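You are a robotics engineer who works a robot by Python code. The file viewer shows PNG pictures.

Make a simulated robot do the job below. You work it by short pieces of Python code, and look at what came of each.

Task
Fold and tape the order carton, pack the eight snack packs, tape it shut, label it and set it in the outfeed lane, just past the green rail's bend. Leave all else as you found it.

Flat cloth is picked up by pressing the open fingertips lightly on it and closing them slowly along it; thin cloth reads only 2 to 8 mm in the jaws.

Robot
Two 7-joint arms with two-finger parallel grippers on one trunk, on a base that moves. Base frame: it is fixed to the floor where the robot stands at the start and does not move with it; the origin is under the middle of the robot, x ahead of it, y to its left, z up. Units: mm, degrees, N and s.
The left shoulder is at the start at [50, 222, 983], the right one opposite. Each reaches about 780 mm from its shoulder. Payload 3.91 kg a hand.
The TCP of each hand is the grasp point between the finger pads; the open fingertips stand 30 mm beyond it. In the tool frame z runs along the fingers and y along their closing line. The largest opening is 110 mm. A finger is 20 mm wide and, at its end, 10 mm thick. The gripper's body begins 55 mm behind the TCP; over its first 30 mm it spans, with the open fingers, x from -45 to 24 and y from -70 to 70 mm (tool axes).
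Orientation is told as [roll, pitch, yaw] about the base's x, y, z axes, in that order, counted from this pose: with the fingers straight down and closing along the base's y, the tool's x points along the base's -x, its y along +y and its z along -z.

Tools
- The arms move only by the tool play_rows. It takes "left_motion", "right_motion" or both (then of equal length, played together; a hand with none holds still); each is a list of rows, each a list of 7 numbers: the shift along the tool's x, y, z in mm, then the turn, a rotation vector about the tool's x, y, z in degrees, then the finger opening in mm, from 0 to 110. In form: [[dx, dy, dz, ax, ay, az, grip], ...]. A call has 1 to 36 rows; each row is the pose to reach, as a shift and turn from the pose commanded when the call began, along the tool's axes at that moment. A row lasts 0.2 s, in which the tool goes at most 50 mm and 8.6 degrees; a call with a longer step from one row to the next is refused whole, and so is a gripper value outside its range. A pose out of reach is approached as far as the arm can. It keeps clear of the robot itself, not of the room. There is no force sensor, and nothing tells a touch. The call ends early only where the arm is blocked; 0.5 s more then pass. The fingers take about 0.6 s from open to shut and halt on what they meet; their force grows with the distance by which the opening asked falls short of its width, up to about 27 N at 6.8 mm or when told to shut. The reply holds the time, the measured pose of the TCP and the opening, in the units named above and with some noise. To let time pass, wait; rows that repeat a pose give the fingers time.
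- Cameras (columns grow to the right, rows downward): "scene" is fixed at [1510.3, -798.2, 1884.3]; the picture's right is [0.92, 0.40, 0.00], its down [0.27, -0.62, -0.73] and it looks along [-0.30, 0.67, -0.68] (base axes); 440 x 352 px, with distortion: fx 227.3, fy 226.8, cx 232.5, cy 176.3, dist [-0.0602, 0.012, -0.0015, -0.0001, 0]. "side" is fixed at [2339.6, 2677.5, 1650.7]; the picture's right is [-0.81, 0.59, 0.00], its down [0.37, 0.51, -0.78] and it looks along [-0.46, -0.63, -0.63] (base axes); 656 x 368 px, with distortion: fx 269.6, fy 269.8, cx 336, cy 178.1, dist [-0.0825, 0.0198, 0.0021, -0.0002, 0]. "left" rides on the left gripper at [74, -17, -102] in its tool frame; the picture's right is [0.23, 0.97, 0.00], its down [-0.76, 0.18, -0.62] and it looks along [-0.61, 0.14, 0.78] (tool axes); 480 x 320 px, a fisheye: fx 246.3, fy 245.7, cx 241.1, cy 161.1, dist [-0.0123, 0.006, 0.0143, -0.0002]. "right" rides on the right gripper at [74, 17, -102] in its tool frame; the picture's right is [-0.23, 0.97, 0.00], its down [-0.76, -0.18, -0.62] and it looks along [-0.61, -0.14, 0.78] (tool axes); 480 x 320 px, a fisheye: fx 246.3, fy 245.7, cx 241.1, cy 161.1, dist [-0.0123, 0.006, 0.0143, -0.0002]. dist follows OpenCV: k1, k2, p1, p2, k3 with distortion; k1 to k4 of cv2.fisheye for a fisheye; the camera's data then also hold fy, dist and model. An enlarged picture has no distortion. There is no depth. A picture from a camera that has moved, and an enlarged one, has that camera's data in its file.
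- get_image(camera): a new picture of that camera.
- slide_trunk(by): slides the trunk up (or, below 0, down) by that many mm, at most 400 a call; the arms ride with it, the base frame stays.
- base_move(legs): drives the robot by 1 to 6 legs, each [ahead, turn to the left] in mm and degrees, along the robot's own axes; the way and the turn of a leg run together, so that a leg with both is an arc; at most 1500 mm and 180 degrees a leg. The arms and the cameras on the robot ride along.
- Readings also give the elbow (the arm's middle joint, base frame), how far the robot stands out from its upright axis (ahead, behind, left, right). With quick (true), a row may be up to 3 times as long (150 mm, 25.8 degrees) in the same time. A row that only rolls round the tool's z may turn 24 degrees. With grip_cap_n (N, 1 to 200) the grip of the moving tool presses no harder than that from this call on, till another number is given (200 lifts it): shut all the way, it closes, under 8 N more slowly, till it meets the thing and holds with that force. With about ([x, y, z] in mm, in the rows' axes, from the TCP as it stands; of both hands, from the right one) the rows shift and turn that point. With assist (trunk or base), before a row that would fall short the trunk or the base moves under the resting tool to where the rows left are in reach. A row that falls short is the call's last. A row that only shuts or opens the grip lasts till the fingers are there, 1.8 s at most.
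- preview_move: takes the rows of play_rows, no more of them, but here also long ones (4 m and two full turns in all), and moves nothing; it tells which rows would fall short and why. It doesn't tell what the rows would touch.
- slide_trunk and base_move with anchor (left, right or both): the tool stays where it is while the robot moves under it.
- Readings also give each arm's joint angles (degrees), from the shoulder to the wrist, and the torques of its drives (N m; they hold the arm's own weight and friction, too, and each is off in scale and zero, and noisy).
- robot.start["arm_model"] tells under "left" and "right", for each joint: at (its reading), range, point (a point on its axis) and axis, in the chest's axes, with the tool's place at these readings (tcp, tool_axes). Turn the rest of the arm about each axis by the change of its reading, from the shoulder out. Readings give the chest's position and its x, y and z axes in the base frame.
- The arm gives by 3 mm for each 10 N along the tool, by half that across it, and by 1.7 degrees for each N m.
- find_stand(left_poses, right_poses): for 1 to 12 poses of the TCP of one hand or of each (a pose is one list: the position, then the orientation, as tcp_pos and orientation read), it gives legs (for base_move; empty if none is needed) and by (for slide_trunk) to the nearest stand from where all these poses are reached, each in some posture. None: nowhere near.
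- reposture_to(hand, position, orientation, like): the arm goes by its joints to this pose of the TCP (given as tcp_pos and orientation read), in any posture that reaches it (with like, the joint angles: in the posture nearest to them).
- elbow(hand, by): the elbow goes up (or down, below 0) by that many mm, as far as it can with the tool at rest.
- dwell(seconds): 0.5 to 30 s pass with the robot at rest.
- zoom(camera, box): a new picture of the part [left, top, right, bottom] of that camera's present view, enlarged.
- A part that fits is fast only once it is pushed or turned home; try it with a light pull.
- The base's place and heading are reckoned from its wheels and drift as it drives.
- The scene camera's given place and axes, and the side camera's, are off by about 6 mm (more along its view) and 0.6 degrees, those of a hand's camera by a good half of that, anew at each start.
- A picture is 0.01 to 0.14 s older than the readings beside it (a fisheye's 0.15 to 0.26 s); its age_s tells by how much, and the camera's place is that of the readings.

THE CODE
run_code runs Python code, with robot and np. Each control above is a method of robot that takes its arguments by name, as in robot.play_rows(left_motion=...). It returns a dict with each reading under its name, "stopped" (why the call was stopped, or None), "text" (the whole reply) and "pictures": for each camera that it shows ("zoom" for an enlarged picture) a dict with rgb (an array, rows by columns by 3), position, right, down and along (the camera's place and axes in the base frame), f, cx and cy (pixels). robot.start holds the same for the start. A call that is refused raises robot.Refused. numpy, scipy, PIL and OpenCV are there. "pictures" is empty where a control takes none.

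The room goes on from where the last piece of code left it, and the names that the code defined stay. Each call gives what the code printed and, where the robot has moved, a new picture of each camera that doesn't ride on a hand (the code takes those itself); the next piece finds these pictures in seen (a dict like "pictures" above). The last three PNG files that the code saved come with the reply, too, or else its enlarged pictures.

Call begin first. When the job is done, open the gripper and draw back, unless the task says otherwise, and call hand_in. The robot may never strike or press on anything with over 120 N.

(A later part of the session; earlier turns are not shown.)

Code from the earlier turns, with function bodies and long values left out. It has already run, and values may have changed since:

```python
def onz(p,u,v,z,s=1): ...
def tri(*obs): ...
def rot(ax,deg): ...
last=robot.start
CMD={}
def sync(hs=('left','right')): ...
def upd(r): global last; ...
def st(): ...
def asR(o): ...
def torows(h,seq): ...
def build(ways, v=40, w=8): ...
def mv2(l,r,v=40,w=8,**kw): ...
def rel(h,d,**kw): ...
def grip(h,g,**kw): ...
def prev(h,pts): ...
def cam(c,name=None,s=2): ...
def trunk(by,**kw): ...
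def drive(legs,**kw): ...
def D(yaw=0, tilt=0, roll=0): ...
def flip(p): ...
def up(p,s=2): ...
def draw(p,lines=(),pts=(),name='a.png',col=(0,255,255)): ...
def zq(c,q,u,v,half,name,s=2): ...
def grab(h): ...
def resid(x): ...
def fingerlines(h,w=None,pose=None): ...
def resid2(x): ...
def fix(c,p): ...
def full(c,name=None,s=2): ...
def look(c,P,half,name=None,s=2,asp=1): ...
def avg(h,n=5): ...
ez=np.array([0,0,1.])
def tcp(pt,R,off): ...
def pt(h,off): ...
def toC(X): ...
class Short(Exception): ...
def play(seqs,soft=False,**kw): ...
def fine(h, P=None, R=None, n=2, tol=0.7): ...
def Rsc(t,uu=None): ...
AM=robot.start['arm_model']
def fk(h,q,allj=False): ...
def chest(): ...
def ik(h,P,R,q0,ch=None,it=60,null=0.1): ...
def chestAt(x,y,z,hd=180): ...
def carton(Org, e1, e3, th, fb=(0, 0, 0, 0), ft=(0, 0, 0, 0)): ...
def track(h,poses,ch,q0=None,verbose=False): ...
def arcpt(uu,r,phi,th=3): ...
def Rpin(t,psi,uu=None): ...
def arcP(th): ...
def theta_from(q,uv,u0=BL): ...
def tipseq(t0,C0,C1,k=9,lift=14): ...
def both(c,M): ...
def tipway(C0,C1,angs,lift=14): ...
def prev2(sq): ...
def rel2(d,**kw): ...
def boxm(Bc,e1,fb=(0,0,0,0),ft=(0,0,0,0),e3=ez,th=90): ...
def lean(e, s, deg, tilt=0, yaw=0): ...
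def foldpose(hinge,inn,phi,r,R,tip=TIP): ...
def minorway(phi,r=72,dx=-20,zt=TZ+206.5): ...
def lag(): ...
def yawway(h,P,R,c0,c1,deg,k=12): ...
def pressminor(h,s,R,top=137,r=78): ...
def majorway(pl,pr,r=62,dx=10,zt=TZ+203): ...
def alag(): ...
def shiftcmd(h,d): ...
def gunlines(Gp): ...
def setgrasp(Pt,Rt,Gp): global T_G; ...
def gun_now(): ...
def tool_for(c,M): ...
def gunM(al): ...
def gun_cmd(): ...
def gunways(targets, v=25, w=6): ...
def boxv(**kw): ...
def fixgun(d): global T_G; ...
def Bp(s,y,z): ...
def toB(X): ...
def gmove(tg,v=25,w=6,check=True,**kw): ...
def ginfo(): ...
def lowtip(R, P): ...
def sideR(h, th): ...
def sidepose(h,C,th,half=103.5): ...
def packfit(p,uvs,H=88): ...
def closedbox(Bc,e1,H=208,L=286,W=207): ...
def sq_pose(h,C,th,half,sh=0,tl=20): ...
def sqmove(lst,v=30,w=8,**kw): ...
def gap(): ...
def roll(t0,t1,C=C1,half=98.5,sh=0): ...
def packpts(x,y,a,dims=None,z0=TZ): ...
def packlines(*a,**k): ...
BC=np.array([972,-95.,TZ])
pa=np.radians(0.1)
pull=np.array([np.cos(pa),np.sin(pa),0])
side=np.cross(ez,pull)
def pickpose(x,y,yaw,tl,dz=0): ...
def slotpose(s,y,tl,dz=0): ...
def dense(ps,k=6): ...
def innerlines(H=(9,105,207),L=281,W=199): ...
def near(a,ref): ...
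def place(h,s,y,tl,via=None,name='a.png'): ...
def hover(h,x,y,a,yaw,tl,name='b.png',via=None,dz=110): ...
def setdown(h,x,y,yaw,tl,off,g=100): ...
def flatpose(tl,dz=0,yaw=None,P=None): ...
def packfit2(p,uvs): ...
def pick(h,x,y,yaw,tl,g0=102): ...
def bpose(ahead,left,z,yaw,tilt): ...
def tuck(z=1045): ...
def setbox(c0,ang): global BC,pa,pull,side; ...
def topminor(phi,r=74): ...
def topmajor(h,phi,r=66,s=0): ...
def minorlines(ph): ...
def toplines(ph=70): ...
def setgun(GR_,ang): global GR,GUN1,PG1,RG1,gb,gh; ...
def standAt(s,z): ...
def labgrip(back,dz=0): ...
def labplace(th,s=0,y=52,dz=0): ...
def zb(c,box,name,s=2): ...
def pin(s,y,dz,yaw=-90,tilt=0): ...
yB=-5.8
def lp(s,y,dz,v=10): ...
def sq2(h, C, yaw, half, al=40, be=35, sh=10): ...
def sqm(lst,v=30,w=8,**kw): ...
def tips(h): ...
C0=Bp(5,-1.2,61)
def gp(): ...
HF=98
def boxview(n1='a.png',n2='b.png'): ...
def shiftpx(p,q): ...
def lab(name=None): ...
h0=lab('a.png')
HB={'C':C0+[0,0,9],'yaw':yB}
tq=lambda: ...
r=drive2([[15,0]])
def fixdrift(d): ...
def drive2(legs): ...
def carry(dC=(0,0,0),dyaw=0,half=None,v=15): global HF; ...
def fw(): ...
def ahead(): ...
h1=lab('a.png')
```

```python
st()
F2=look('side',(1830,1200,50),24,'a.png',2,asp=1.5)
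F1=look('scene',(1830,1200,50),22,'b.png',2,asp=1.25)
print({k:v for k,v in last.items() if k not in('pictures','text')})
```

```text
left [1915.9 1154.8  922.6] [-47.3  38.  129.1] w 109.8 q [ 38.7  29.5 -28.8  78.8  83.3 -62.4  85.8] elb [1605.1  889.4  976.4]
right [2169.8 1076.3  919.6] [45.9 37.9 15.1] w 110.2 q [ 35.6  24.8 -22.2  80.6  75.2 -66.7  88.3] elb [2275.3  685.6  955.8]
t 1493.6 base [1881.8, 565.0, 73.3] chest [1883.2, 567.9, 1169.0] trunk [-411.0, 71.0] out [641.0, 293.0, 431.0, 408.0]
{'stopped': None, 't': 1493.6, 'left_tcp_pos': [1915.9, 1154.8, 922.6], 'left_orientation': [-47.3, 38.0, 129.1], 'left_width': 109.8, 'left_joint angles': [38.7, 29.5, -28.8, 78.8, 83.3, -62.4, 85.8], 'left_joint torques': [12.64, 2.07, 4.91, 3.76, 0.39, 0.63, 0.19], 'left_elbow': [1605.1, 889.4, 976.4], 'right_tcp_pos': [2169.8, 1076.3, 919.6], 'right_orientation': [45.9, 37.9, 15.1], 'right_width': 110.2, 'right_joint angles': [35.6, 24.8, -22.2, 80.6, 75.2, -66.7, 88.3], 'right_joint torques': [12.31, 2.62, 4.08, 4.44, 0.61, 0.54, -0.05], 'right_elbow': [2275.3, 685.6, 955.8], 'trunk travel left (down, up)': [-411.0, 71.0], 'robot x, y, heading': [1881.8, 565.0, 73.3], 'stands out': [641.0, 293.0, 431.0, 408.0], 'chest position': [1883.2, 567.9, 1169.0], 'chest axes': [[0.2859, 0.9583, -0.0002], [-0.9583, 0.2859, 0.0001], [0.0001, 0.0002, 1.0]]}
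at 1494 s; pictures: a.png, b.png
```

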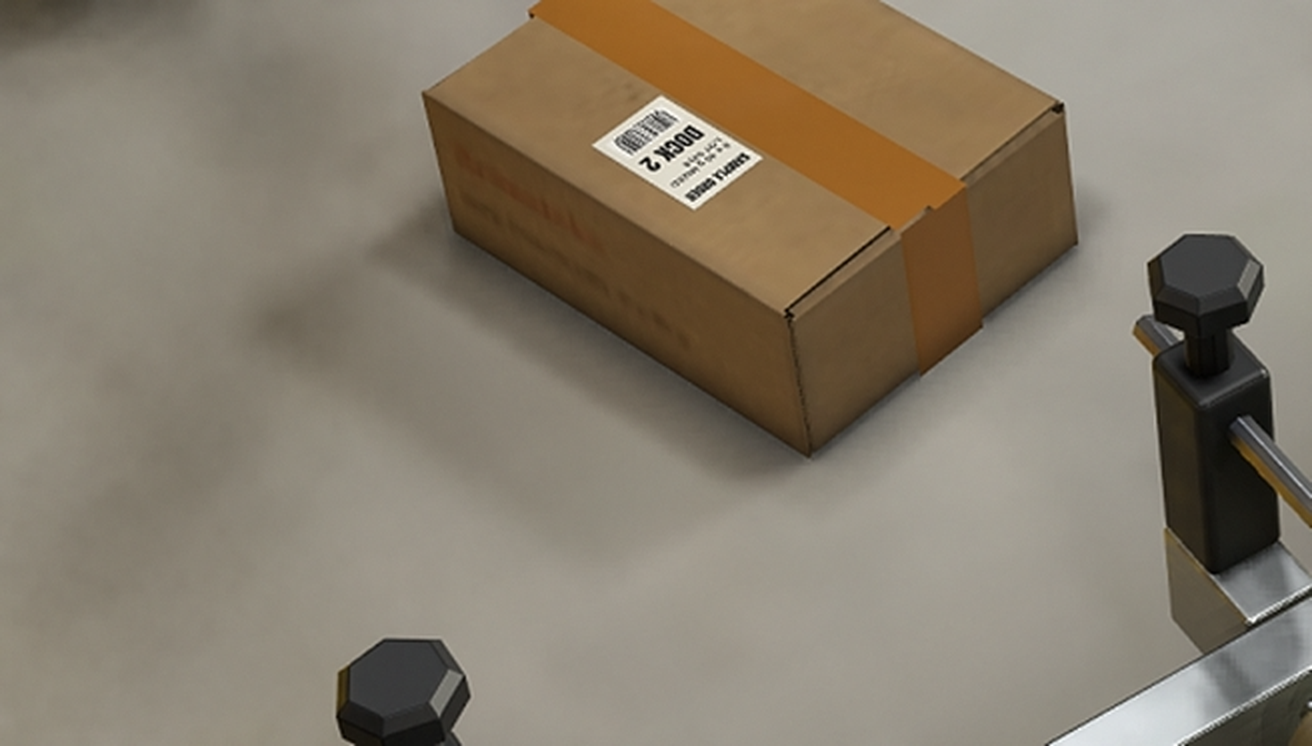

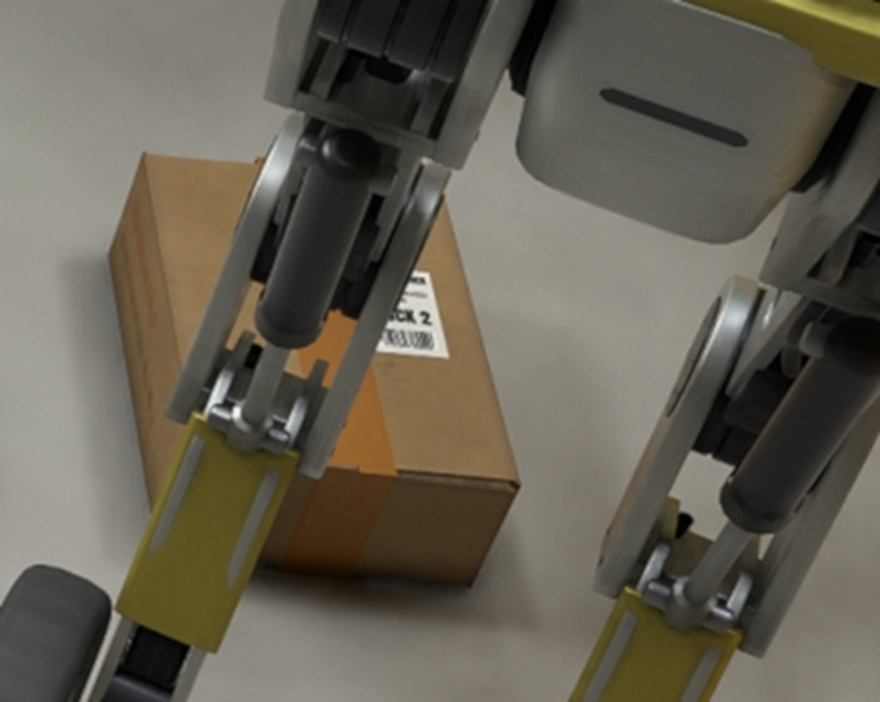

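```python
sync()
for nm,uv,z in [('nearR',(423,92),106),('farR',(790,316),106),('farL',(1062,105),106),('farR0',(810,457),0),('farL0',(1078,243),0),('nearR0',(455,232),0)]:
    print(nm,np.round(onz(F2,*uv,z)))
for nm,uv,z in [('farL',(143,154),106),('nearR',(519,486),106),('nearR0',(470,586),0),('farL0',(109,257),0)]:
    print(nm,np.round(onz(F1,*uv,z)))
print(AM['left']['point'][0:2] if 'point' in AM['left'] else AM['left'].keys())
trunk(-200); st()
trunk(-205); st()
look('side',(1800,850,350),70,'a.png',2,asp=1.3)
look('scene',(1800,800,350),70,'b.png',2,asp=1.25);
```

```text
nearR [1860.  983.  106.]
farR [1778. 1251.  106.]
farL [1583. 1197.  106.]
farR0 [1779. 1251.    0.]
farL0 [1582. 1198.    0.]
nearR0 [1860.  984.    0.]
farL [1593. 1258.  106.]
nearR [1875. 1034.  106.]
nearR0 [1875. 1035.    0.]
farL0 [1593. 1256.    0.]
[[50.0, 157.8, 0.0], [50.0, 222.2, 0.0]]
left [1915.8 1155.   723.4] [-47.3  38.  129.1] w 109.8 q [ 38.5  29.2 -28.5  78.6  83.1 -62.5  85.5] elb [1605.8  889.4  776.8]
right [2170.  1077.4  719.8] [45.9 37.9 15.3] w 110.2 q [ 35.6  24.9 -22.4  80.5  75.3 -66.4  88.1] elb [2272.6  685.7  757. ]
t 1496.6 base [1881.8, 564.9, 73.3] chest [1882.7, 568.1, 971.5] trunk [-211.0, 271.0] out [641.0, 293.0, 429.0, 408.0]
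left [1916.3 1155.3  518. ] [-47.3  38.  129.1] w 109.8 q [ 38.8  29.6 -28.9  78.8  83.4 -62.4  85.8] elb [1604.8  889.   573.1]
right [2171.9 1077.2  516.4] [45.9 37.9 15.2] w 110.2 q [ 35.7  25.  -22.3  80.7  75.3 -66.6  88.4] elb [2273.9  682.1  553.1]
t 1499.8 base [1881.8, 564.9, 73.3] chest [1883.2, 568.1, 764.8] trunk [-6.0, 476.0] out [641.0, 293.0, 431.0, 408.0]
at 1500 s; pictures: scene, side, a.png, b.png
```

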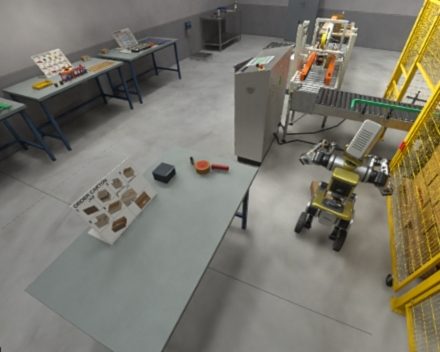

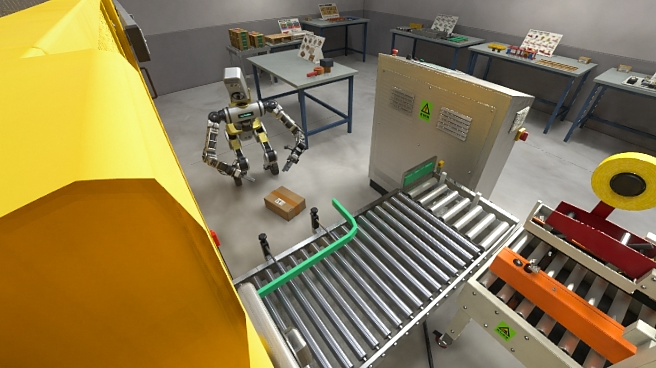

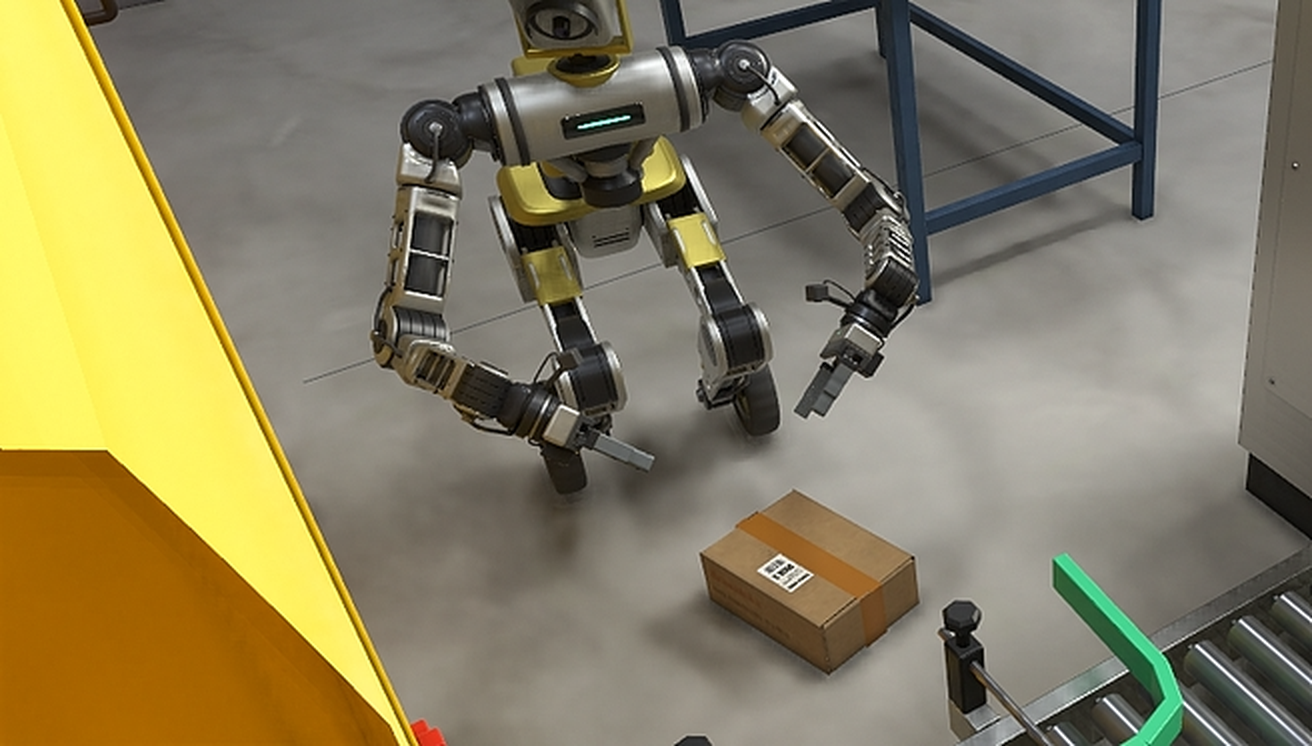

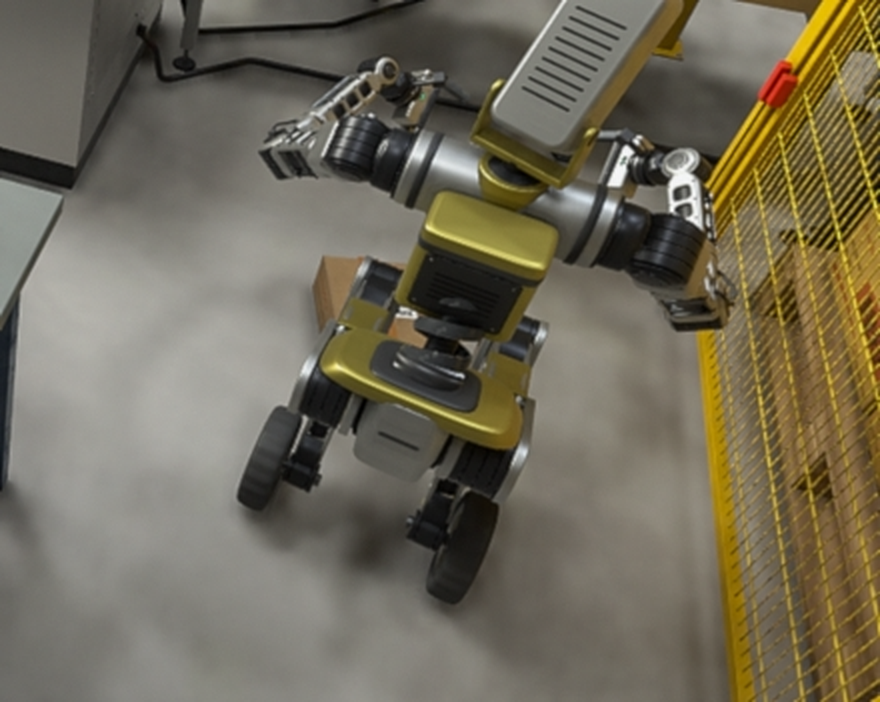

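```python
A2=look('side',(1800,850,350),70,None,2,asp=1.3); A1=look('scene',(1800,800,350),70,None,2,asp=1.25)
kr=tri((A2,592,378),(A1,518,338)); kl=tri((A2,737,338),(A1,375,282)); print('knees',kr,kl)
wr=tri((A2,563,455),(A1,463,548)); wl=tri((A2,757,398),(A1,268,457)); print('wheels',wr,wl)
c=(wr[0]+wl[0])/2; l=wl[0]-wr[0]; l[2]=0; l/=np.linalg.norm(l); f=np.cross(l,ez); print(c,np.degrees(np.arctan2(f[1],f[0])))
for k in(kr,kl): d=k[0]-c; print(round(d@f),round(d@l),k[0][2])
mv2(bpose(480,150,480,-10,0)+(110,),bpose(480,-150,480,10,0)+(110,),v=30,w=7); st()
pl_=full('left','a.png',2); pr_=full('right','b.png',2)
```

```text
knees (array([1930.7,  840.4,  401.9]), [9.6, 9.6]) (array([1687.8,  876.8,  403.8]), [6.4, 6.4])
wheels (array([1953.3,  583. ,   92.4]), [7.1, 7.1]) (array([1590. ,  637.4,   95.2]), [1.4, 1.4])
[1771.7  610.2   93.8] 81.48388764729376
251 -123 401.9
251 122 403.8
left [1875.6 1067.3  480.9] [-0.3  0.1 63.1] w 109.8 q [ 58.   30.4 -61.5  89.6  62.5 -99.6  39.7] elb [1617.6  937.4  632.1]
right [2163.3  981.   478.5] [ 0.  -0.2 83.6] w 110.2 q [  54.5   29.   -56.7   90.1   58.6 -102.1   38.3] elb [2300.2  729.8  618.5]
t 1503.3 base [1881.8, 564.9, 73.3] chest [1883.2, 568.1, 764.8] trunk [-6.0, 476.0] out [526.0, 293.0, 430.0, 426.0]
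at 1503 s; pictures: scene, side, a.png, b.png
```

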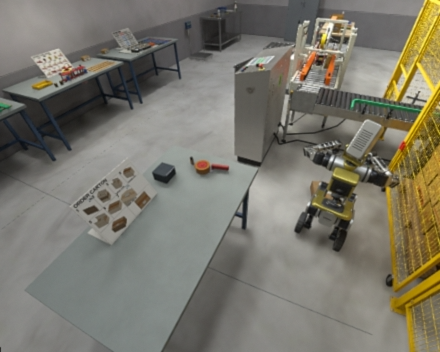

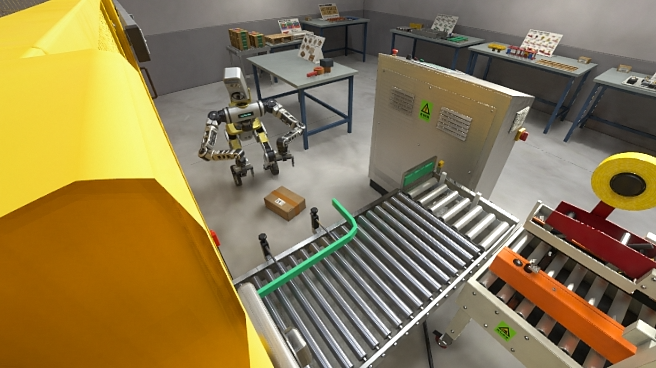

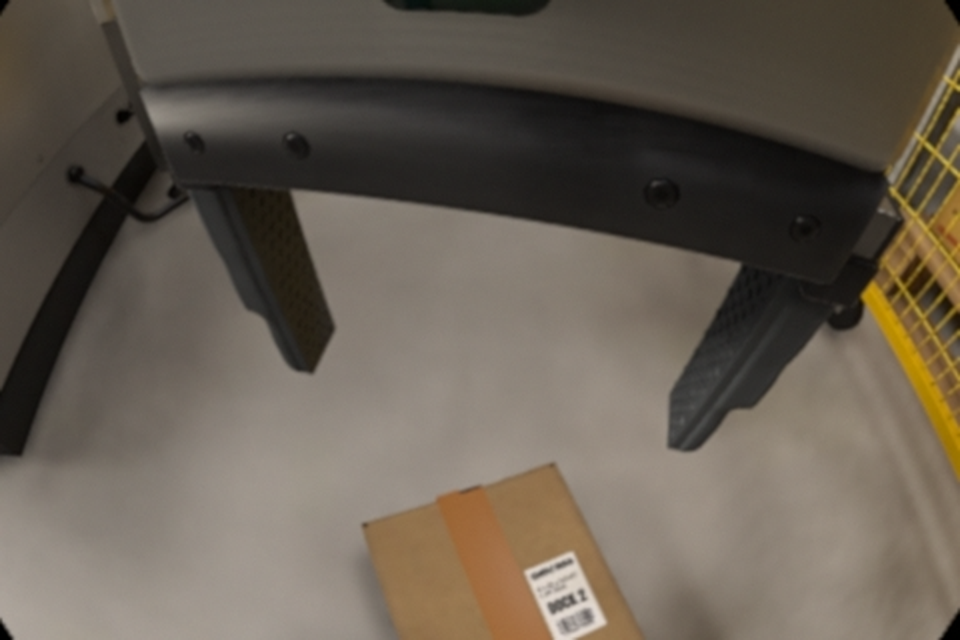

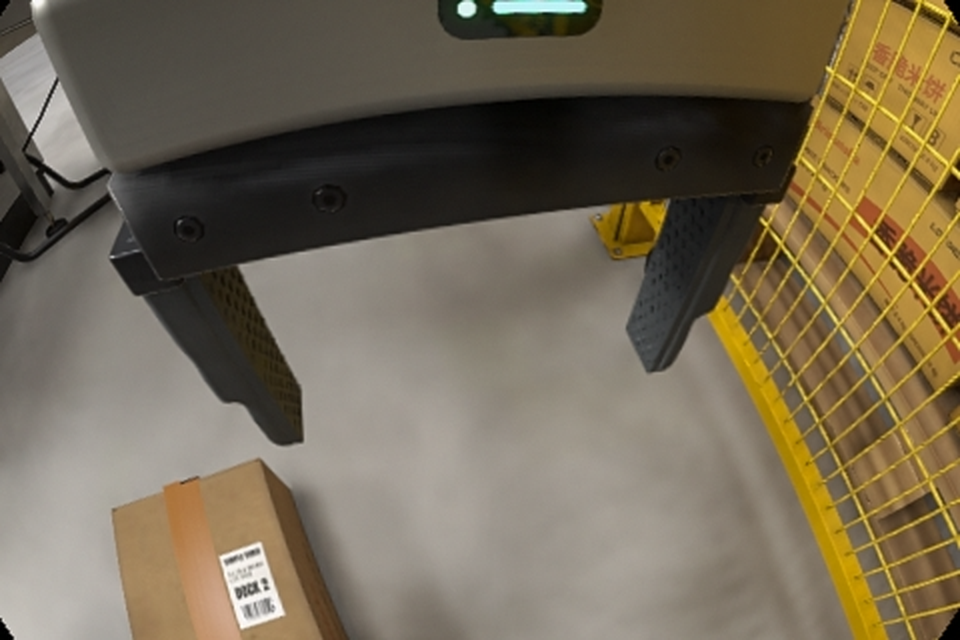

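```python
a=tri((pl_,363,523),(pr_,112,508)); b=tri((pl_,553,463),(pr_,260,459)); print(a,b)
for p,L in((pl_,[(363,523),(553,463),(572,551),(606,625)]),(pr_,[(112,508),(260,459),(260,541),(286,615)])):
    print([np.round(onz(p,*uv,107)) for uv in L])
def sq3(h,C,yaw,half,al,be,sh=0,g=110):
    P,R,_=sq2(h,C,yaw,half,al,be,sh); return (P,R,g)
bx,by,hd=last['robot x, y, heading']; B0=np.array([bx,by,0]); ch=chestAt(bx,by,759,hd)
for half in(103.5,143.5):
  for al,be,z in((55,0,92),(60,0,92),(60,10,82),(65,10,82),(70,10,82),(65,20,72),(70,20,72)):
    out=[]
    for d in(340,370,400,430):
        C=B0+fw()*d+[0,0,z]
        r=track('left',dense([CMD['left'][:2],sq3('left',C+[0,0,150],hd+180,half+20,al,be)[:2],sq3('left',C,hd+180,half+15,al,be)[:2],sq3('left',C,hd+180,half-6,al,be)[:2]],4),ch)
        out.append((d,float(r[0][0]),int(r[0][1]),int(r[1][-1][3])))
    print(half,al,be,out)
```

```text
(array([1777.7, 1137.2,  111.5]), [0.4, 0.4]) (array([1976. , 1159.5,  103. ]), [0.2, 0.2])
[array([1777., 1138.,  107.]), array([1975., 1158.,  107.]), array([1965., 1064.,  107.]), array([1974.,  984.,  107.])]
[array([1774., 1140.,  107.]), array([1977., 1158.,  107.]), array([1963., 1066.,  107.]), array([1974.,  986.,  107.])]
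103.5 55 0 [(340, 0.0, 22, 34), (370, 1.2, 5, 7), (400, 27.6, 0, 2), (430, 52.1, 0, 2)]
103.5 60 0 [(340, 0.0, 22, 41), (370, 0.0, 22, 27), (400, 15.0, 0, 2), (430, 43.6, 16, 19)]
103.5 60 10 [(340, 0.0, 22, 44), (370, 0.0, 22, 33), (400, 0.9, 5, 7), (430, 33.4, 0, 2)]
103.5 65 10 [(340, 0.0, 22, 49), (370, 0.0, 22, 40), (400, 0.0, 22, 26), (430, 20.7, 0, 2)]
103.5 70 10 [(340, 0.0, 22, 52), (370, 0.0, 22, 44), (400, 0.0, 22, 33), (430, 2.9, 5, 7)]
103.5 65 20 [(340, 0.0, 22, 47), (370, 0.0, 22, 39), (400, 0.0, 22, 27), (430, 12.6, 11, 13)]
103.5 70 20 [(340, 0.0, 22, 51), (370, 0.0, 22, 44), (400, 0.0, 22, 34), (430, 0.0, 10, 12)]
143.5 55 0 [(340, 0.0, 22, 32), (370, 6.0, 6, 8), (400, 31.0, 0, 2), (430, 54.2, 0, 2)]
143.5 60 0 [(340, 0.0, 22, 40), (370, 0.0, 22, 26), (400, 17.4, 0, 2), (430, 44.4, 7, 19)]
143.5 60 10 [(340, 0.0, 22, 43), (370, 0.0, 22, 32), (400, 3.5, 5, 7), (430, 34.7, 0, 2)]
143.5 65 10 [(340, 0.0, 22, 49), (370, 0.0, 22, 40), (400, 0.0, 22, 26), (430, 19.8, 1, 3)]
143.5 70 10 [(340, 0.0, 22, 53), (370, 0.0, 22, 45), (400, 0.0, 22, 34), (430, 1.8, 5, 7)]
143.5 65 20 [(340, 0.0, 22, 48), (370, 0.0, 22, 39), (400, 0.0, 22, 27), (430, 15.6, 12, 14)]
143.5 70 20 [(340, 0.0, 22, 52), (370, 0.0, 22, 45), (400, 0.0, 22, 35), (430, 0.0, 14, 16)]
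at 1503 s; pictures: none, as the robot has not moved
```

```python
drive([[0,15.2]]); drive([[55,0]]); trunk(-6); st()
mv2(bpose(400,230,400,-60,10)+(110,),bpose(400,-230,400,60,10)+(110,),v=30,w=7); st()
pl_=full('left','a.png',2); pr_=full('right','b.png',2)
```

```text
[1883.1, 567.5, 88.3]
[1883.7, 621.5, 88.3]
left [1747.9 1102.7  475.7] [-0.2  0.2 78.3] w 109.8 q [ 57.8  30.4 -61.4  89.6  62.4 -99.5  39.8] elb [1533.3  912.7  626. ]
right [2047.9 1094.2  474. ] [ 0.1 -0.2 98.6] w 110.2 q [  54.5   29.   -56.7   90.2   58.6 -102.1   38.4] elb [2244.2  889.1  612.9]
t 1507.8 base [1883.7, 621.5, 88.3] chest [1884.1, 622.2, 759.7] trunk [-1.0, 482.0] out [525.0, 293.0, 430.0, 426.0]
left [1664.7 1028.1  399.6] [ 0.  -9.9 28. ] w 109.8 q [ 42.5  55.7 -64.5 107.7  63.6 -73.4 -12.9] elb [1430.   814.7  630.7]
right [2125.2 1013.7  398.2] [  0.   -9.8 148.2] w 110.2 q [ 38.2  54.6 -59.2 108.2  61.7 -75.9 -13.4] elb [2343.5  783.   618.7]
t 1509.9 base [1883.7, 621.5, 88.3] chest [1884.1, 622.3, 759.8] trunk [-1.0, 482.0] out [466.0, 293.0, 528.0, 526.0]
at 1510 s; pictures: scene, side, a.png, b.png
```

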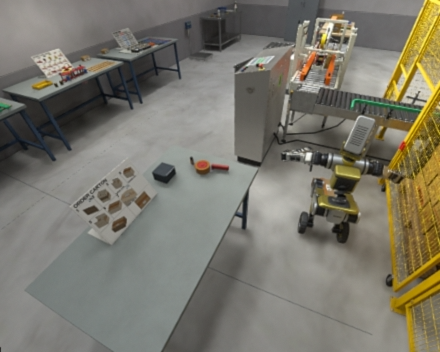

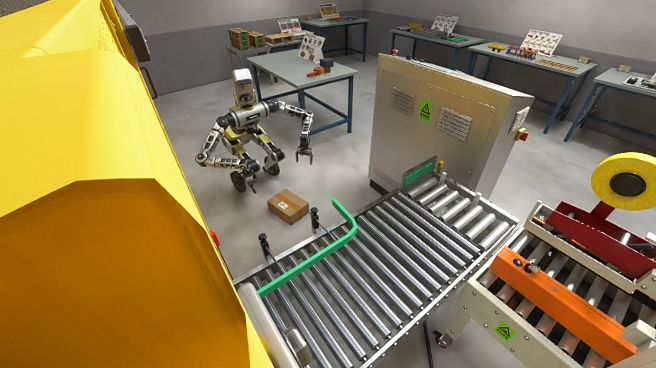

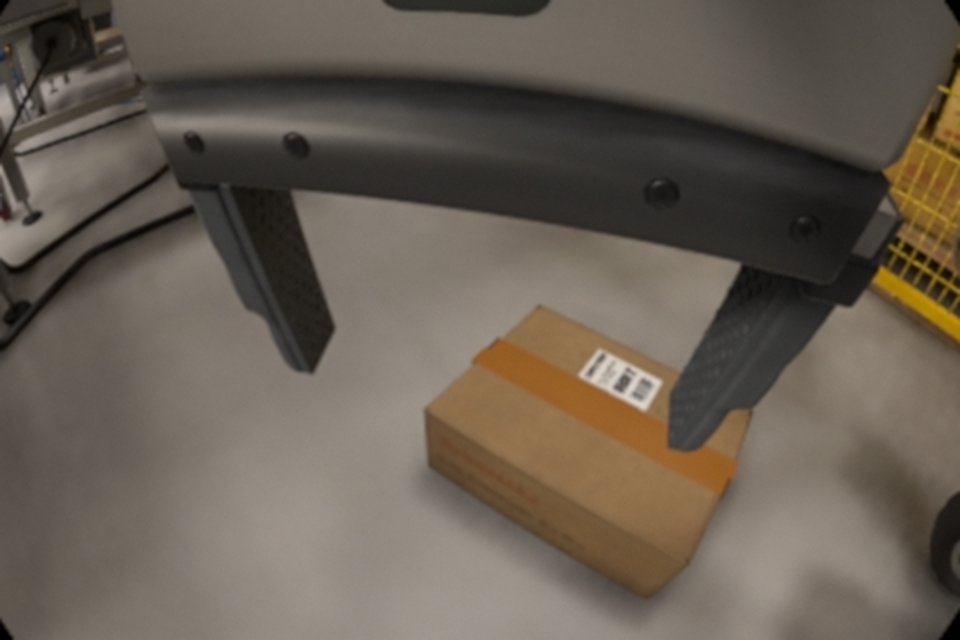

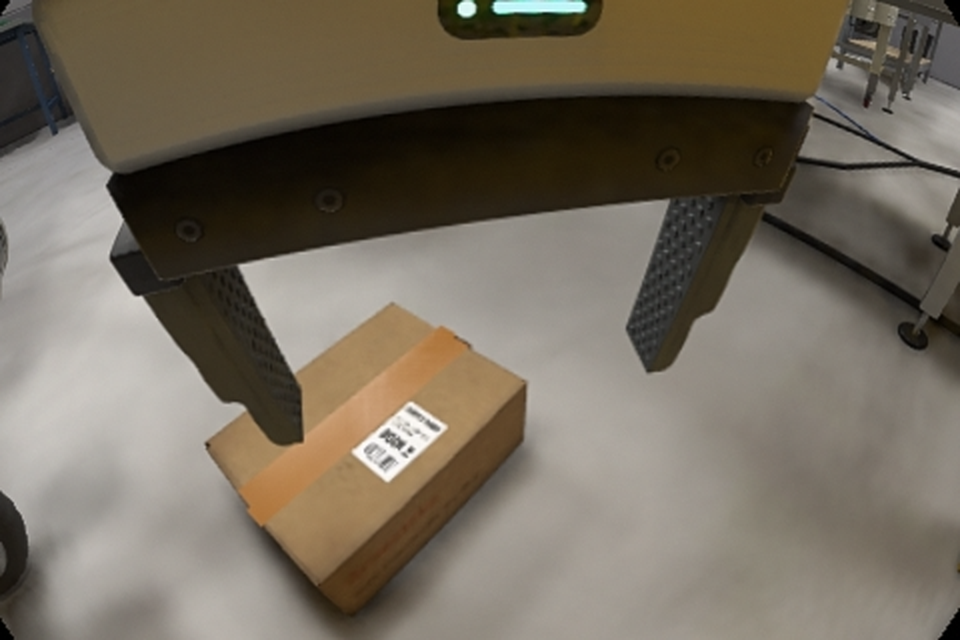

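```python
cr={'farL':((425,410),(392,302)),'farR':((540,305),(527,381)),'nearL':((688,562),(206,443)),'nearR':((752,410),(320,586))}
K={}
bx,by,hd=last['robot x, y, heading']; B0=np.array([bx,by,0]); lf=np.cross(ez,fw())
for k,(a,b) in cr.items():
    X=tri((pl_,*a),(pr_,*b)); K[k]=X[0]; print(k,X,np.round([(X[0]-B0)@fw(),(X[0]-B0)@lf]))
print(np.round(onz(pl_,646,597,0)),np.round(onz(pr_,348,614,0)),np.round(onz(pl_,430,462,0)),np.round(onz(pr_,523,437,0)))
cc=sum(K.values())/4; e=(K['farL']+K['farR']-K['nearL']-K['nearR'])/2; print(cc,np.linalg.norm(e),np.degrees(np.arctan2(e[1],e[0])),np.round([(cc-B0)@fw(),(cc-B0)@lf]))
look('side',(1750,1050,100),45,'a.png',2,asp=1.3);
```

```text
farL (array([1787.6, 1188.6,  104.8]), [2.0, 2.0]) [564. 113.]
farR (array([1990.7, 1201.9,  106.6]), [0.7, 0.7]) [583. -90.]
nearL (array([1815.1,  913.3,  101.3]), [0.5, 0.5]) [290.  77.]
nearR (array([2018.8,  926.7,  101.7]), [1.3, 1.3]) [ 309. -126.]
[1813.  916.    0.] [2015.  926.    0.] [1793. 1194.    0.] [1987. 1205.    0.]
[1903.  1057.6  103.6] 276.6822048849546 95.76726448313799 [437.  -6.]
at 1510 s; pictures: a.png
```

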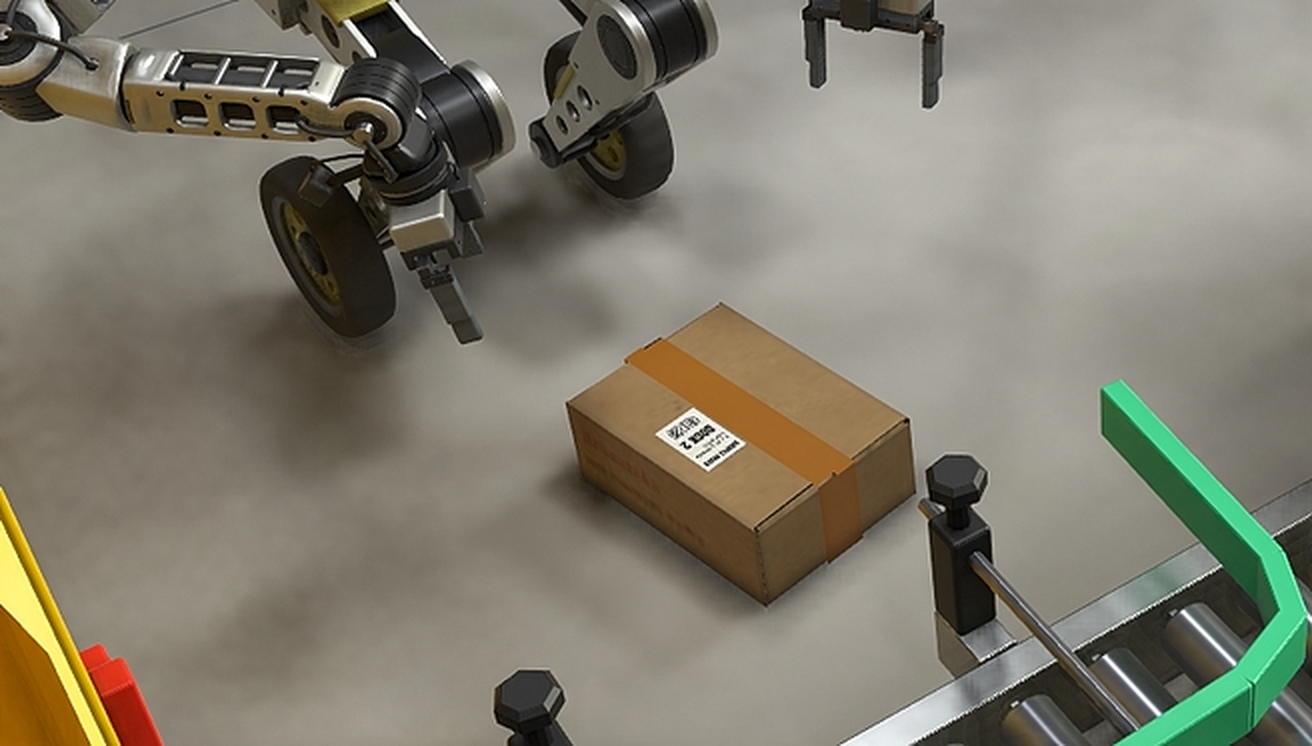

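```python
yF=95.8+180
def setfloor(c,yaw):
    global BC,pa,pull,side
    BC=np.array([c[0],c[1],0.]); pa=np.radians(yaw); pull=np.array([np.cos(pa),np.sin(pa),0]); side=np.cross(ez,pull)
setfloor(cc,yF)
print([np.round(toB(K[k]),1) for k in K])
for al,be,z,sh in((60,10,82,50),(63,12,80,48),(65,15,77,45),(68,15,77,42)):
    C=Bp(0,0,z); print('==',al,be,z,sh)
    for h in('left','right'):
        pts=[sq3(h,C+[0,0,170],yF,135,al,be,sh),sq3(h,C+[0,0,60],yF,122,al,be,sh),sq3(h,C,yF,116,al,be,sh),sq3(h,C,yF,98,al,be,sh)]
        r=track(h,dense([CMD[h][:2]]+[p[:2] for p in pts],4),chest()); print(h,r[0],np.round(r[1][-1]))
        seq=[(p[0],p[1],110) for p in pts]
        t=robot.preview_move(**{h+'_motion':torows(h,seq)})['text']; print('   ',t[:420].replace('\n',' | '))
```

```text
[array([-142. , -101.6,  104.8]), array([-134.7,  101.8,  106.6]), array([ 134.7, -102.1,  101.3]), array([142. , 101.9, 101.7])]
== 60 10 82 50
left [ 0.  32.9] [ 16.  10. -42.  37.  71. -30.  79.]
    every row is in reach
right [21.7 12.7] [ 27.   8. -50.  19.  92. -40.  51.]
    right hand would fall short: row 3, 4 (row 3: the arm is stretched; short by 17.0 mm and 0.0 degrees; no clear posture reaches the last pose from here; with assist the robot looks for a place from which the rows are in reach)
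== 63 12 80 48
left [ 0.  32.1] [ 14.   9. -40.  40.  60. -29.  86.]
    every row is in reach
right [7.2 0.6] [ 31.   2. -40.   6.  88. -37.  42.]
    right hand would fall short: row 3, 4 (row 3: the arm is stretched; short by 10.0 mm and 0.0 degrees; no clear posture reaches the last pose from here; with assist the robot looks for a place from which the rows are in reach)
== 65 15 77 45
left [ 0. 31.] [ 12.   8. -38.  41.  53. -26.  89.]
    every row is in reach
right [1.6 5.8] [ 29.   2. -36.   9.  83. -33.  42.]
    right hand would fall short: row 3 (row 3: the arm would meet the robot's body; short by 8.0 mm and 0.0 degrees; no clear posture reaches the last pose from here; with assist the robot looks for a place from which the rows are in reach)
== 68 15 77 42
left [ 0.  29.2] [ 11.   6. -34.  42.  41. -28.  96.]
    every row is in reach
right [ 0.  16.6] [ 26.   6. -43.  21.  75. -31.  58.]
    every row is in reach
at 1510 s; pictures: scene, side
```

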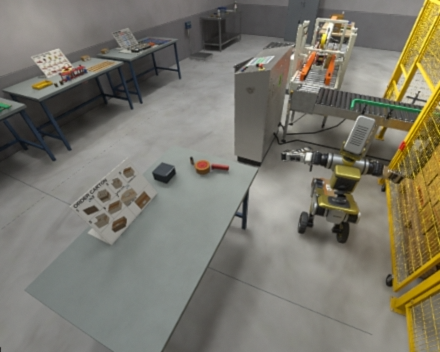

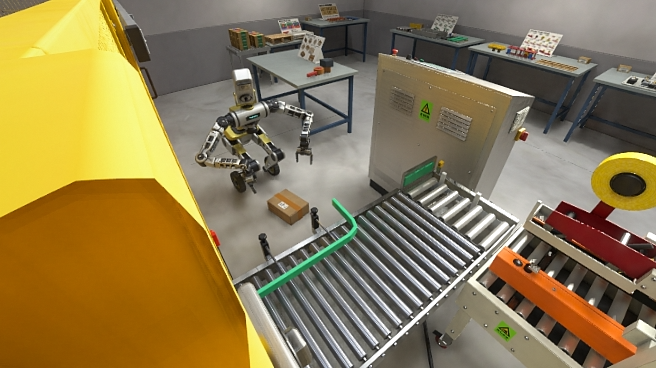

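```python
def floorbox():
    b=last['robot x, y, heading']; B0=np.array([b[0],b[1],0]); d=BC-B0
    return np.round([d@fw(),d@np.cross(ez,fw()),(yF-180-b[2]+180)%360-180,toB(B0)[1]],1)
print(floorbox())
# lateral offset of the base from the box's centre line
yo=toB([bx,by,0])[1]; print('base side offset',yo)
mv2(bpose(430,200,430,-40,10)+(110,),bpose(430,-200,430,40,10)+(110,),v=30,w=7)
ang=np.degrees(np.arcsin(-yo/220)); print(ang)
drive([[0,7.5+ang]]); print(floorbox())
drive([[-220,0]]); print(floorbox())
fb=floorbox(); drive([[0,float(fb[2])]]); print(floorbox()); st()
pl_=full('left','a.png',2); pr_=full('right','b.png',2)
```

```text
[436.5  -6.4   7.5 -63.3]
base side offset -63.32411932474932
16.7284989703899
[1884.7, 621.2, 112.5]
[ 396.2 -184.   -16.7  -62.4]
[1965.2, 422.7, 112.5]
[ 610.4 -185.6  -16.7   -2.3]
[1965.1, 426.7, 95.9]
[634.   -3.1  -0.1  -2. ]
left [1725.8  828.7  429.7] [-0.1 -9.8 55.8] w 109.8 q [ 46.1  48.3 -61.8 106.5  59.9 -81.5  10.7] elb [1518.2  584.1  620.1]
right [2124.7  867.8  430.9] [  0.1  -9.8 135.5] w 110.2 q [ 42.2  47.  -56.5 107.   57.9 -84.2   9.8] elb [2374.1  665.   608.2]
t 1516.0 base [1965.1, 426.7, 95.9] chest [1968.3, 421.0, 760.1] trunk [-2.0, 481.0] out [483.0, 293.0, 504.0, 501.0]
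at 1516 s; pictures: scene, side, a.png, b.png
```

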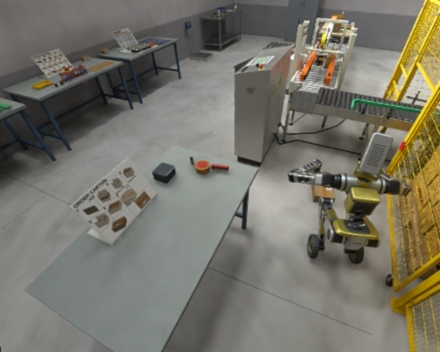

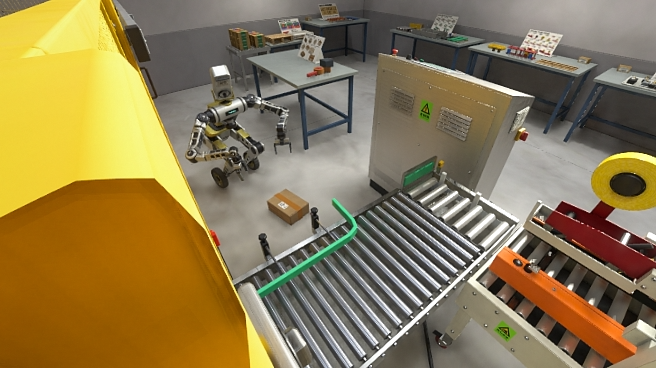

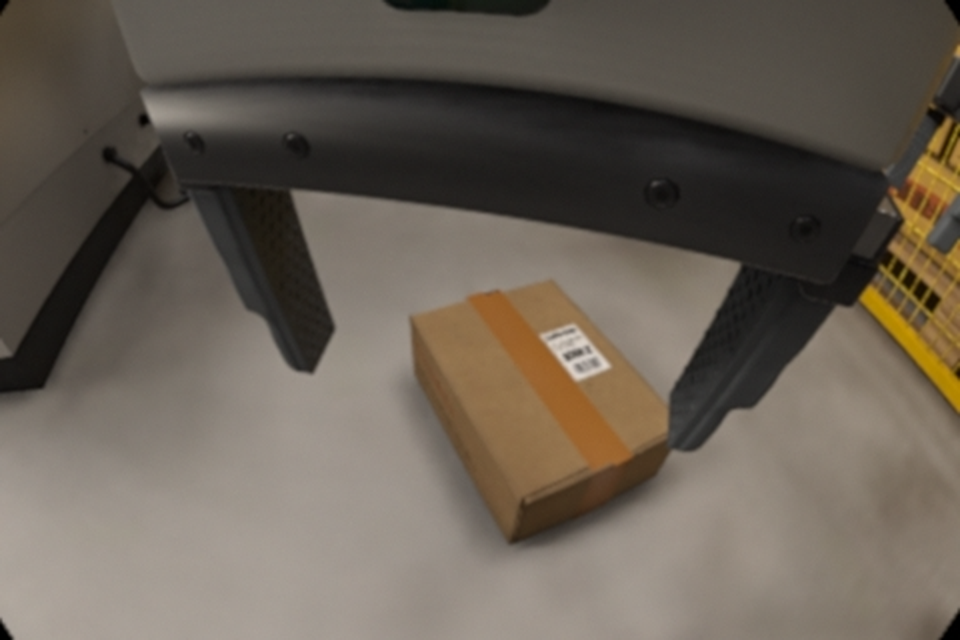

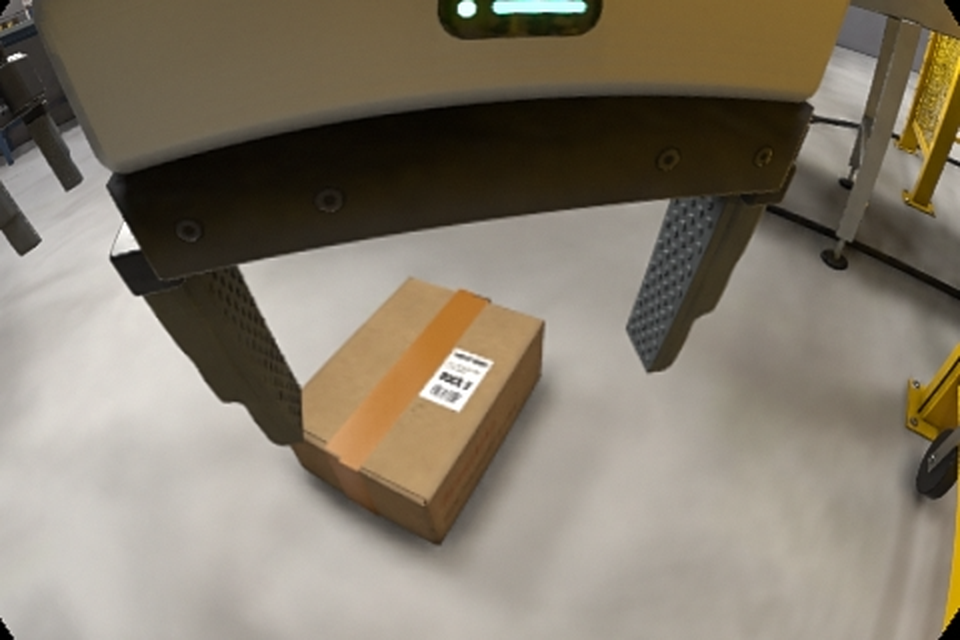

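```python
def measfloor(cr):
    K={k:tri((pl_,*a),(pr_,*b))[0] for k,(a,b) in cr.items()}
    print({k:np.round(toB(v),1) for k,v in K.items()}); return K
K=measfloor({'farL':((410,316),(410,276)),'farR':((552,279),(545,321))})
print('nL',np.round(toB(onz(pl_,523,502,104)),1),np.round(toB(onz(pl_,511,543,0)),1),'nR',np.round(toB(onz(pr_,429,504,104)),1),np.round(toB(onz(pr_,440,545,0)),1))
```

```text
{'farL': array([-142.9,  -99.2,  107.9]), 'farR': array([-132.6,  103.9,  108.6])}
nL [ 131.4 -100.5  104. ] [ 131.  -100.5    0. ] nR [138.3  98.1 104. ] [138.9  97.5   0. ]
at 1516 s; pictures: none, as the robot has not moved
```

```python
drive([[192,0]]); print(floorbox()); st()
mv2(bpose(400,230,400,-60,10)+(110,),bpose(400,-230,400,60,10)+(110,),v=30,w=7)
pl_=full('left','a.png',2); pr_=full('right','b.png',2)
```

```text
[1950.9, 615.2, 95.5]
[445.    5.2   0.3   2.9]
left [1708.1 1023.7  429.9] [ 0.  -9.8 55.5] w 109.8 q [ 46.1  48.3 -61.7 106.5  59.9 -81.5  10.7] elb [1496.3  783.7  618.8]
right [2105.1 1061.   430.3] [  0.1  -9.9 135.3] w 110.2 q [ 42.3  47.  -56.6 107.   57.9 -84.3   9.8] elb [2353.7  859.7  610. ]
t 1517.7 base [1950.9, 615.2, 95.5] chest [1948.5, 614.4, 760.5] trunk [-2.0, 481.0] out [483.0, 293.0, 504.0, 501.0]
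at 1519 s; pictures: scene, side, a.png, b.png
```

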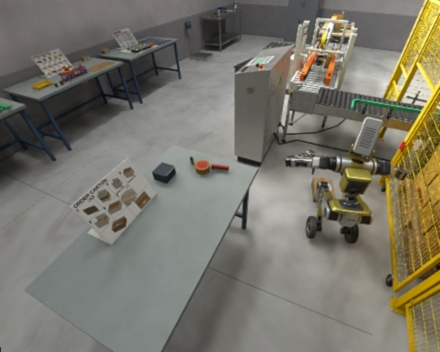

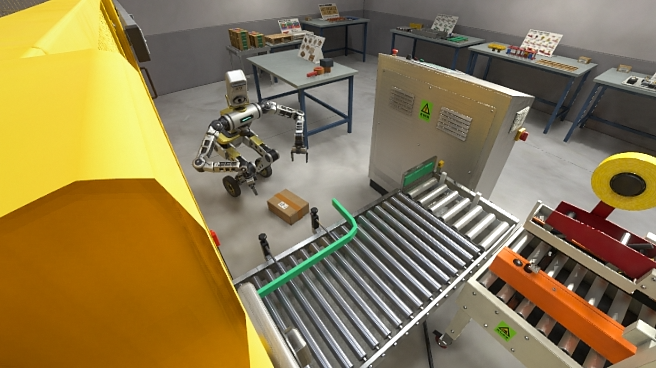

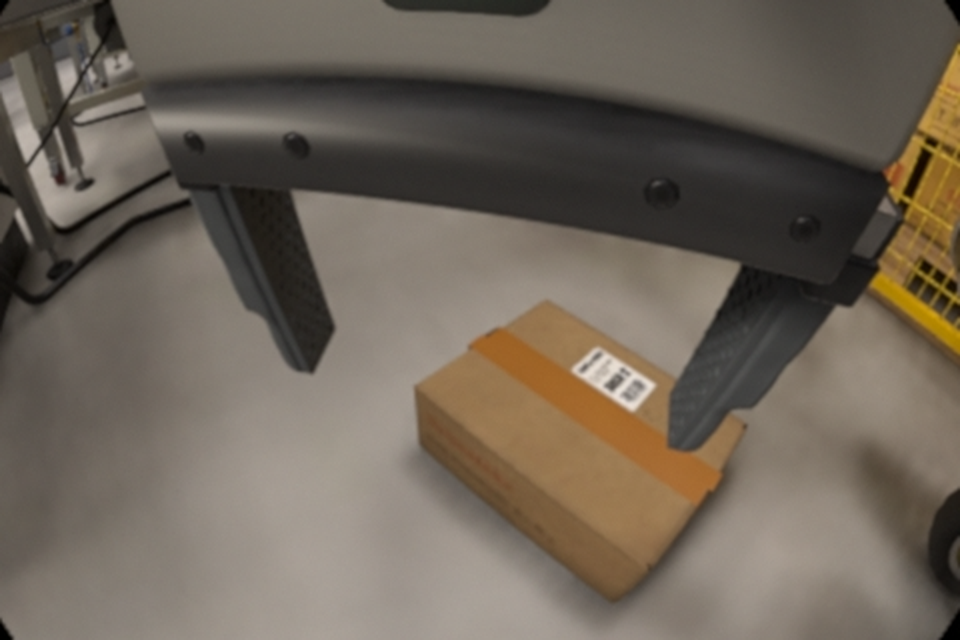

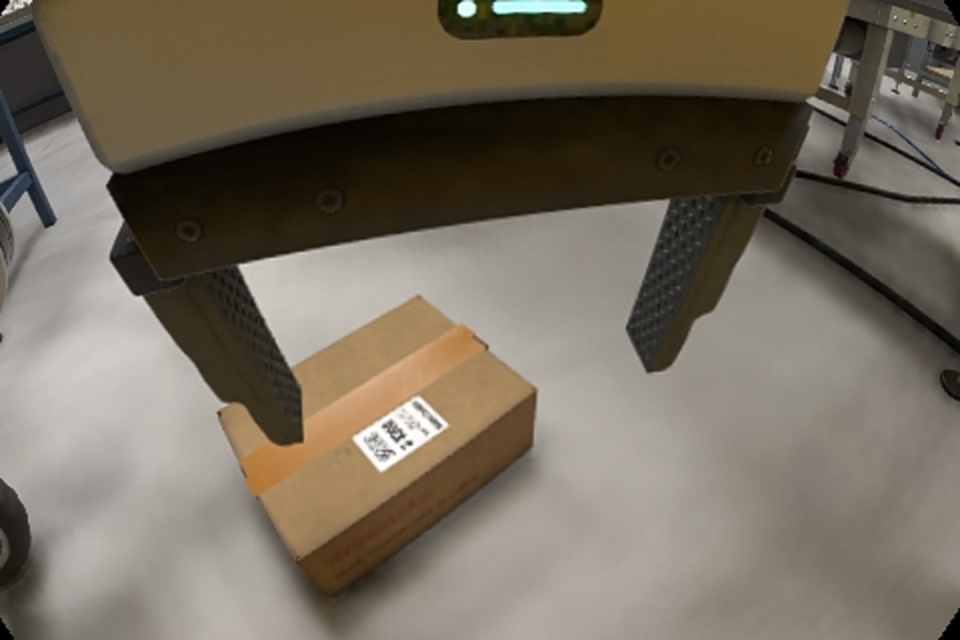

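```python
K=measfloor({'farL':((416,386),(419,294)),'farR':((546,300),(537,389)),'nearL':((650,568),(218,412)),'nearR':((746,425),(298,560))})
cc=sum(K.values())/4; e=(K['farL']+K['farR']-K['nearL']-K['nearR'])/2; yF=np.degrees(np.arctan2(e[1],e[0]))+180; setfloor(cc,yF); print(floorbox(),yF)
for al,be,z,sh in((63,12,80,52),(65,15,77,48),(67,15,77,46),(68,15,77,42)):
    C=Bp(0,0,z); print('==',al,be,z,sh)
    for h in('left','right'):
        pts=[sq3(h,C+[0,0,170],yF,135,al,be,sh),sq3(h,C+[0,0,60],yF,122,al,be,sh),sq3(h,C,yF,116,al,be,sh),sq3(h,C,yF,98,al,be,sh)]
        r=track(h,dense([CMD[h][:2]]+[p[:2] for p in pts],4),chest()); print(h,r[0],np.round(r[1][-1]))
        seq=[(p[0],p[1],110) for p in pts]
        t=robot.preview_move(**{h+'_motion':torows(h,seq)})['text']; print('   ',t[:220].replace('\n',' | '))
```

```text
{'farL': array([-149.1,  -94.2,  105.3]), 'farR': array([-139.3,  108.2,  104.1]), 'nearL': array([ 128.4, -100.6,  104.7]), 'nearR': array([138.1, 100.5, 104.2])}
[446.1  -2.7  -1.4   7.9] 274.34011263774113
== 63 12 80 52
left [ 0.  18.9] [ 25.   6. -43.  21.  80. -33.  60.]
    every row is in reach
right [ 0.  25.5] [ 21.   7. -42.  27.  75. -32.  67.]
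    every row is in reach
== 65 15 77 48
left [ 0.  21.9] [ 23.   6. -43.  24.  77. -29.  62.]
    every row is in reach
right [ 0.  27.3] [ 20.   7. -42.  29.  71. -28.  70.]
    every row is in reach
== 67 15 77 46
left [ 0.  24.5] [ 23.   7. -45.  27.  71. -28.  70.]
    every row is in reach
right [ 0.  29.1] [ 20.   7. -42.  31.  64. -28.  77.]
    every row is in reach
== 68 15 77 42
left [ 0.  23.7] [ 23.   6. -45.  26.  69. -28.  72.]
    every row is in reach
right [ 0.  28.4] [ 20.   7. -42.  30.  61. -28.  79.]
    every row is in reach
at 1519 s; pictures: scene, side
```

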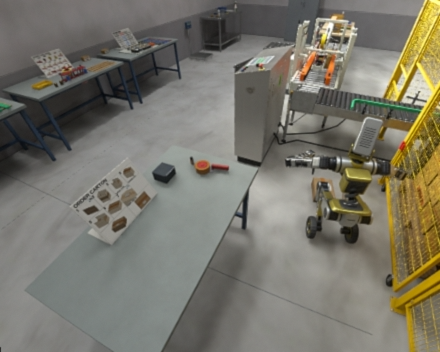

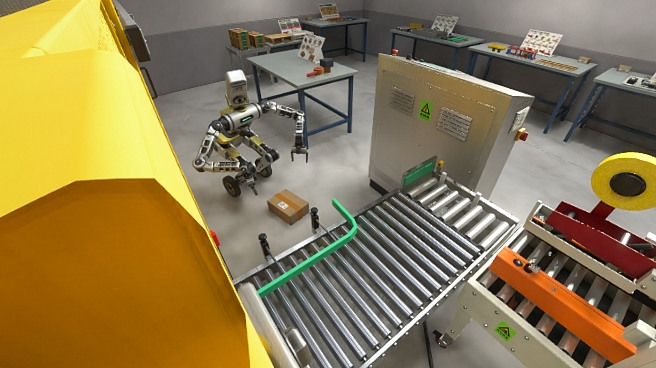

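```python
AL,BE,SH=67,15,46
def sqm(lst,v=30,w=8,**kw):
    return play(build([{h:sq3(h,*s,AL,BE,SH) for h in('left','right')} for s in lst],v,w),**kw)
C0=Bp(0,0,77)
sqm([(C0+[0,0,170],yF,135)],v=30,w=7); st()
sqm([(C0+[0,0,60],yF,122),(C0,yF,116)],v=18); st(); lag(); print(gp(),tips('left'),tips('right')); print(tq())
pl_=full('left','a.png',2); pr_=full('right','b.png',2)
look('side',(1730,1100,200),40,'c.png',1.5,asp=1.3);
```

```text
left [1753.9  999.4  269.7] [-16.   22.5 178.2] w 109.8 q [ 13.8  35.  -43.9  89.3  49.9 -52.9 114.7] elb [1554.8  702.1  518.5]
right [2066.3 1023.5  269.1] [16.3 22.2 10.5] w 110.2 q [  7.9  31.5 -35.8  91.4  44.5 -56.1 114.1] elb [2305.6  753.3  504.7]
t 1524.2 base [1947.6, 619.2, 95.7] chest [1948.5, 615.9, 759.8] trunk [-2.0, 481.0] out [471.0, 293.0, 456.0, 442.0]
left [1771.4  999.    99.3] [-16.1  22.4 178. ] w 109.8 q [ 24.6   9.4 -54.1  25.5  84.2 -26.9  66. ] elb [1676.2  775.9  493.3]
right [2046.6 1022.2  101.7] [16.5 22.1 10.8] w 110.2 q [ 22.   12.  -54.5  32.7  76.2 -25.2  77.4] elb [2198.1  813.6  491.8]
t 1527.8 base [1947.6, 619.1, 95.7] chest [1949.2, 616.2, 759.7] trunk [-2.0, 481.0] out [471.0, 293.0, 322.0, 338.0]
(np.float64(117.1), array([1908.6, 1016.7,   77.6])) [array([ -10. , -117.9,   91.8]), array([ 106. , -118.1,   61.1])] [array([103.4, 116.3,  63. ]), array([-12.4, 116.1,  94.6])]
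[array([ 9.2, -0.8,  2.1,  2.3,  0.1,  0.2,  0.2]), array([ 7.6,  1. ,  1.9,  3.1,  0.1,  0.2, -0. ])]
at 1528 s; pictures: scene, side, a.png, b.png, c.png
```

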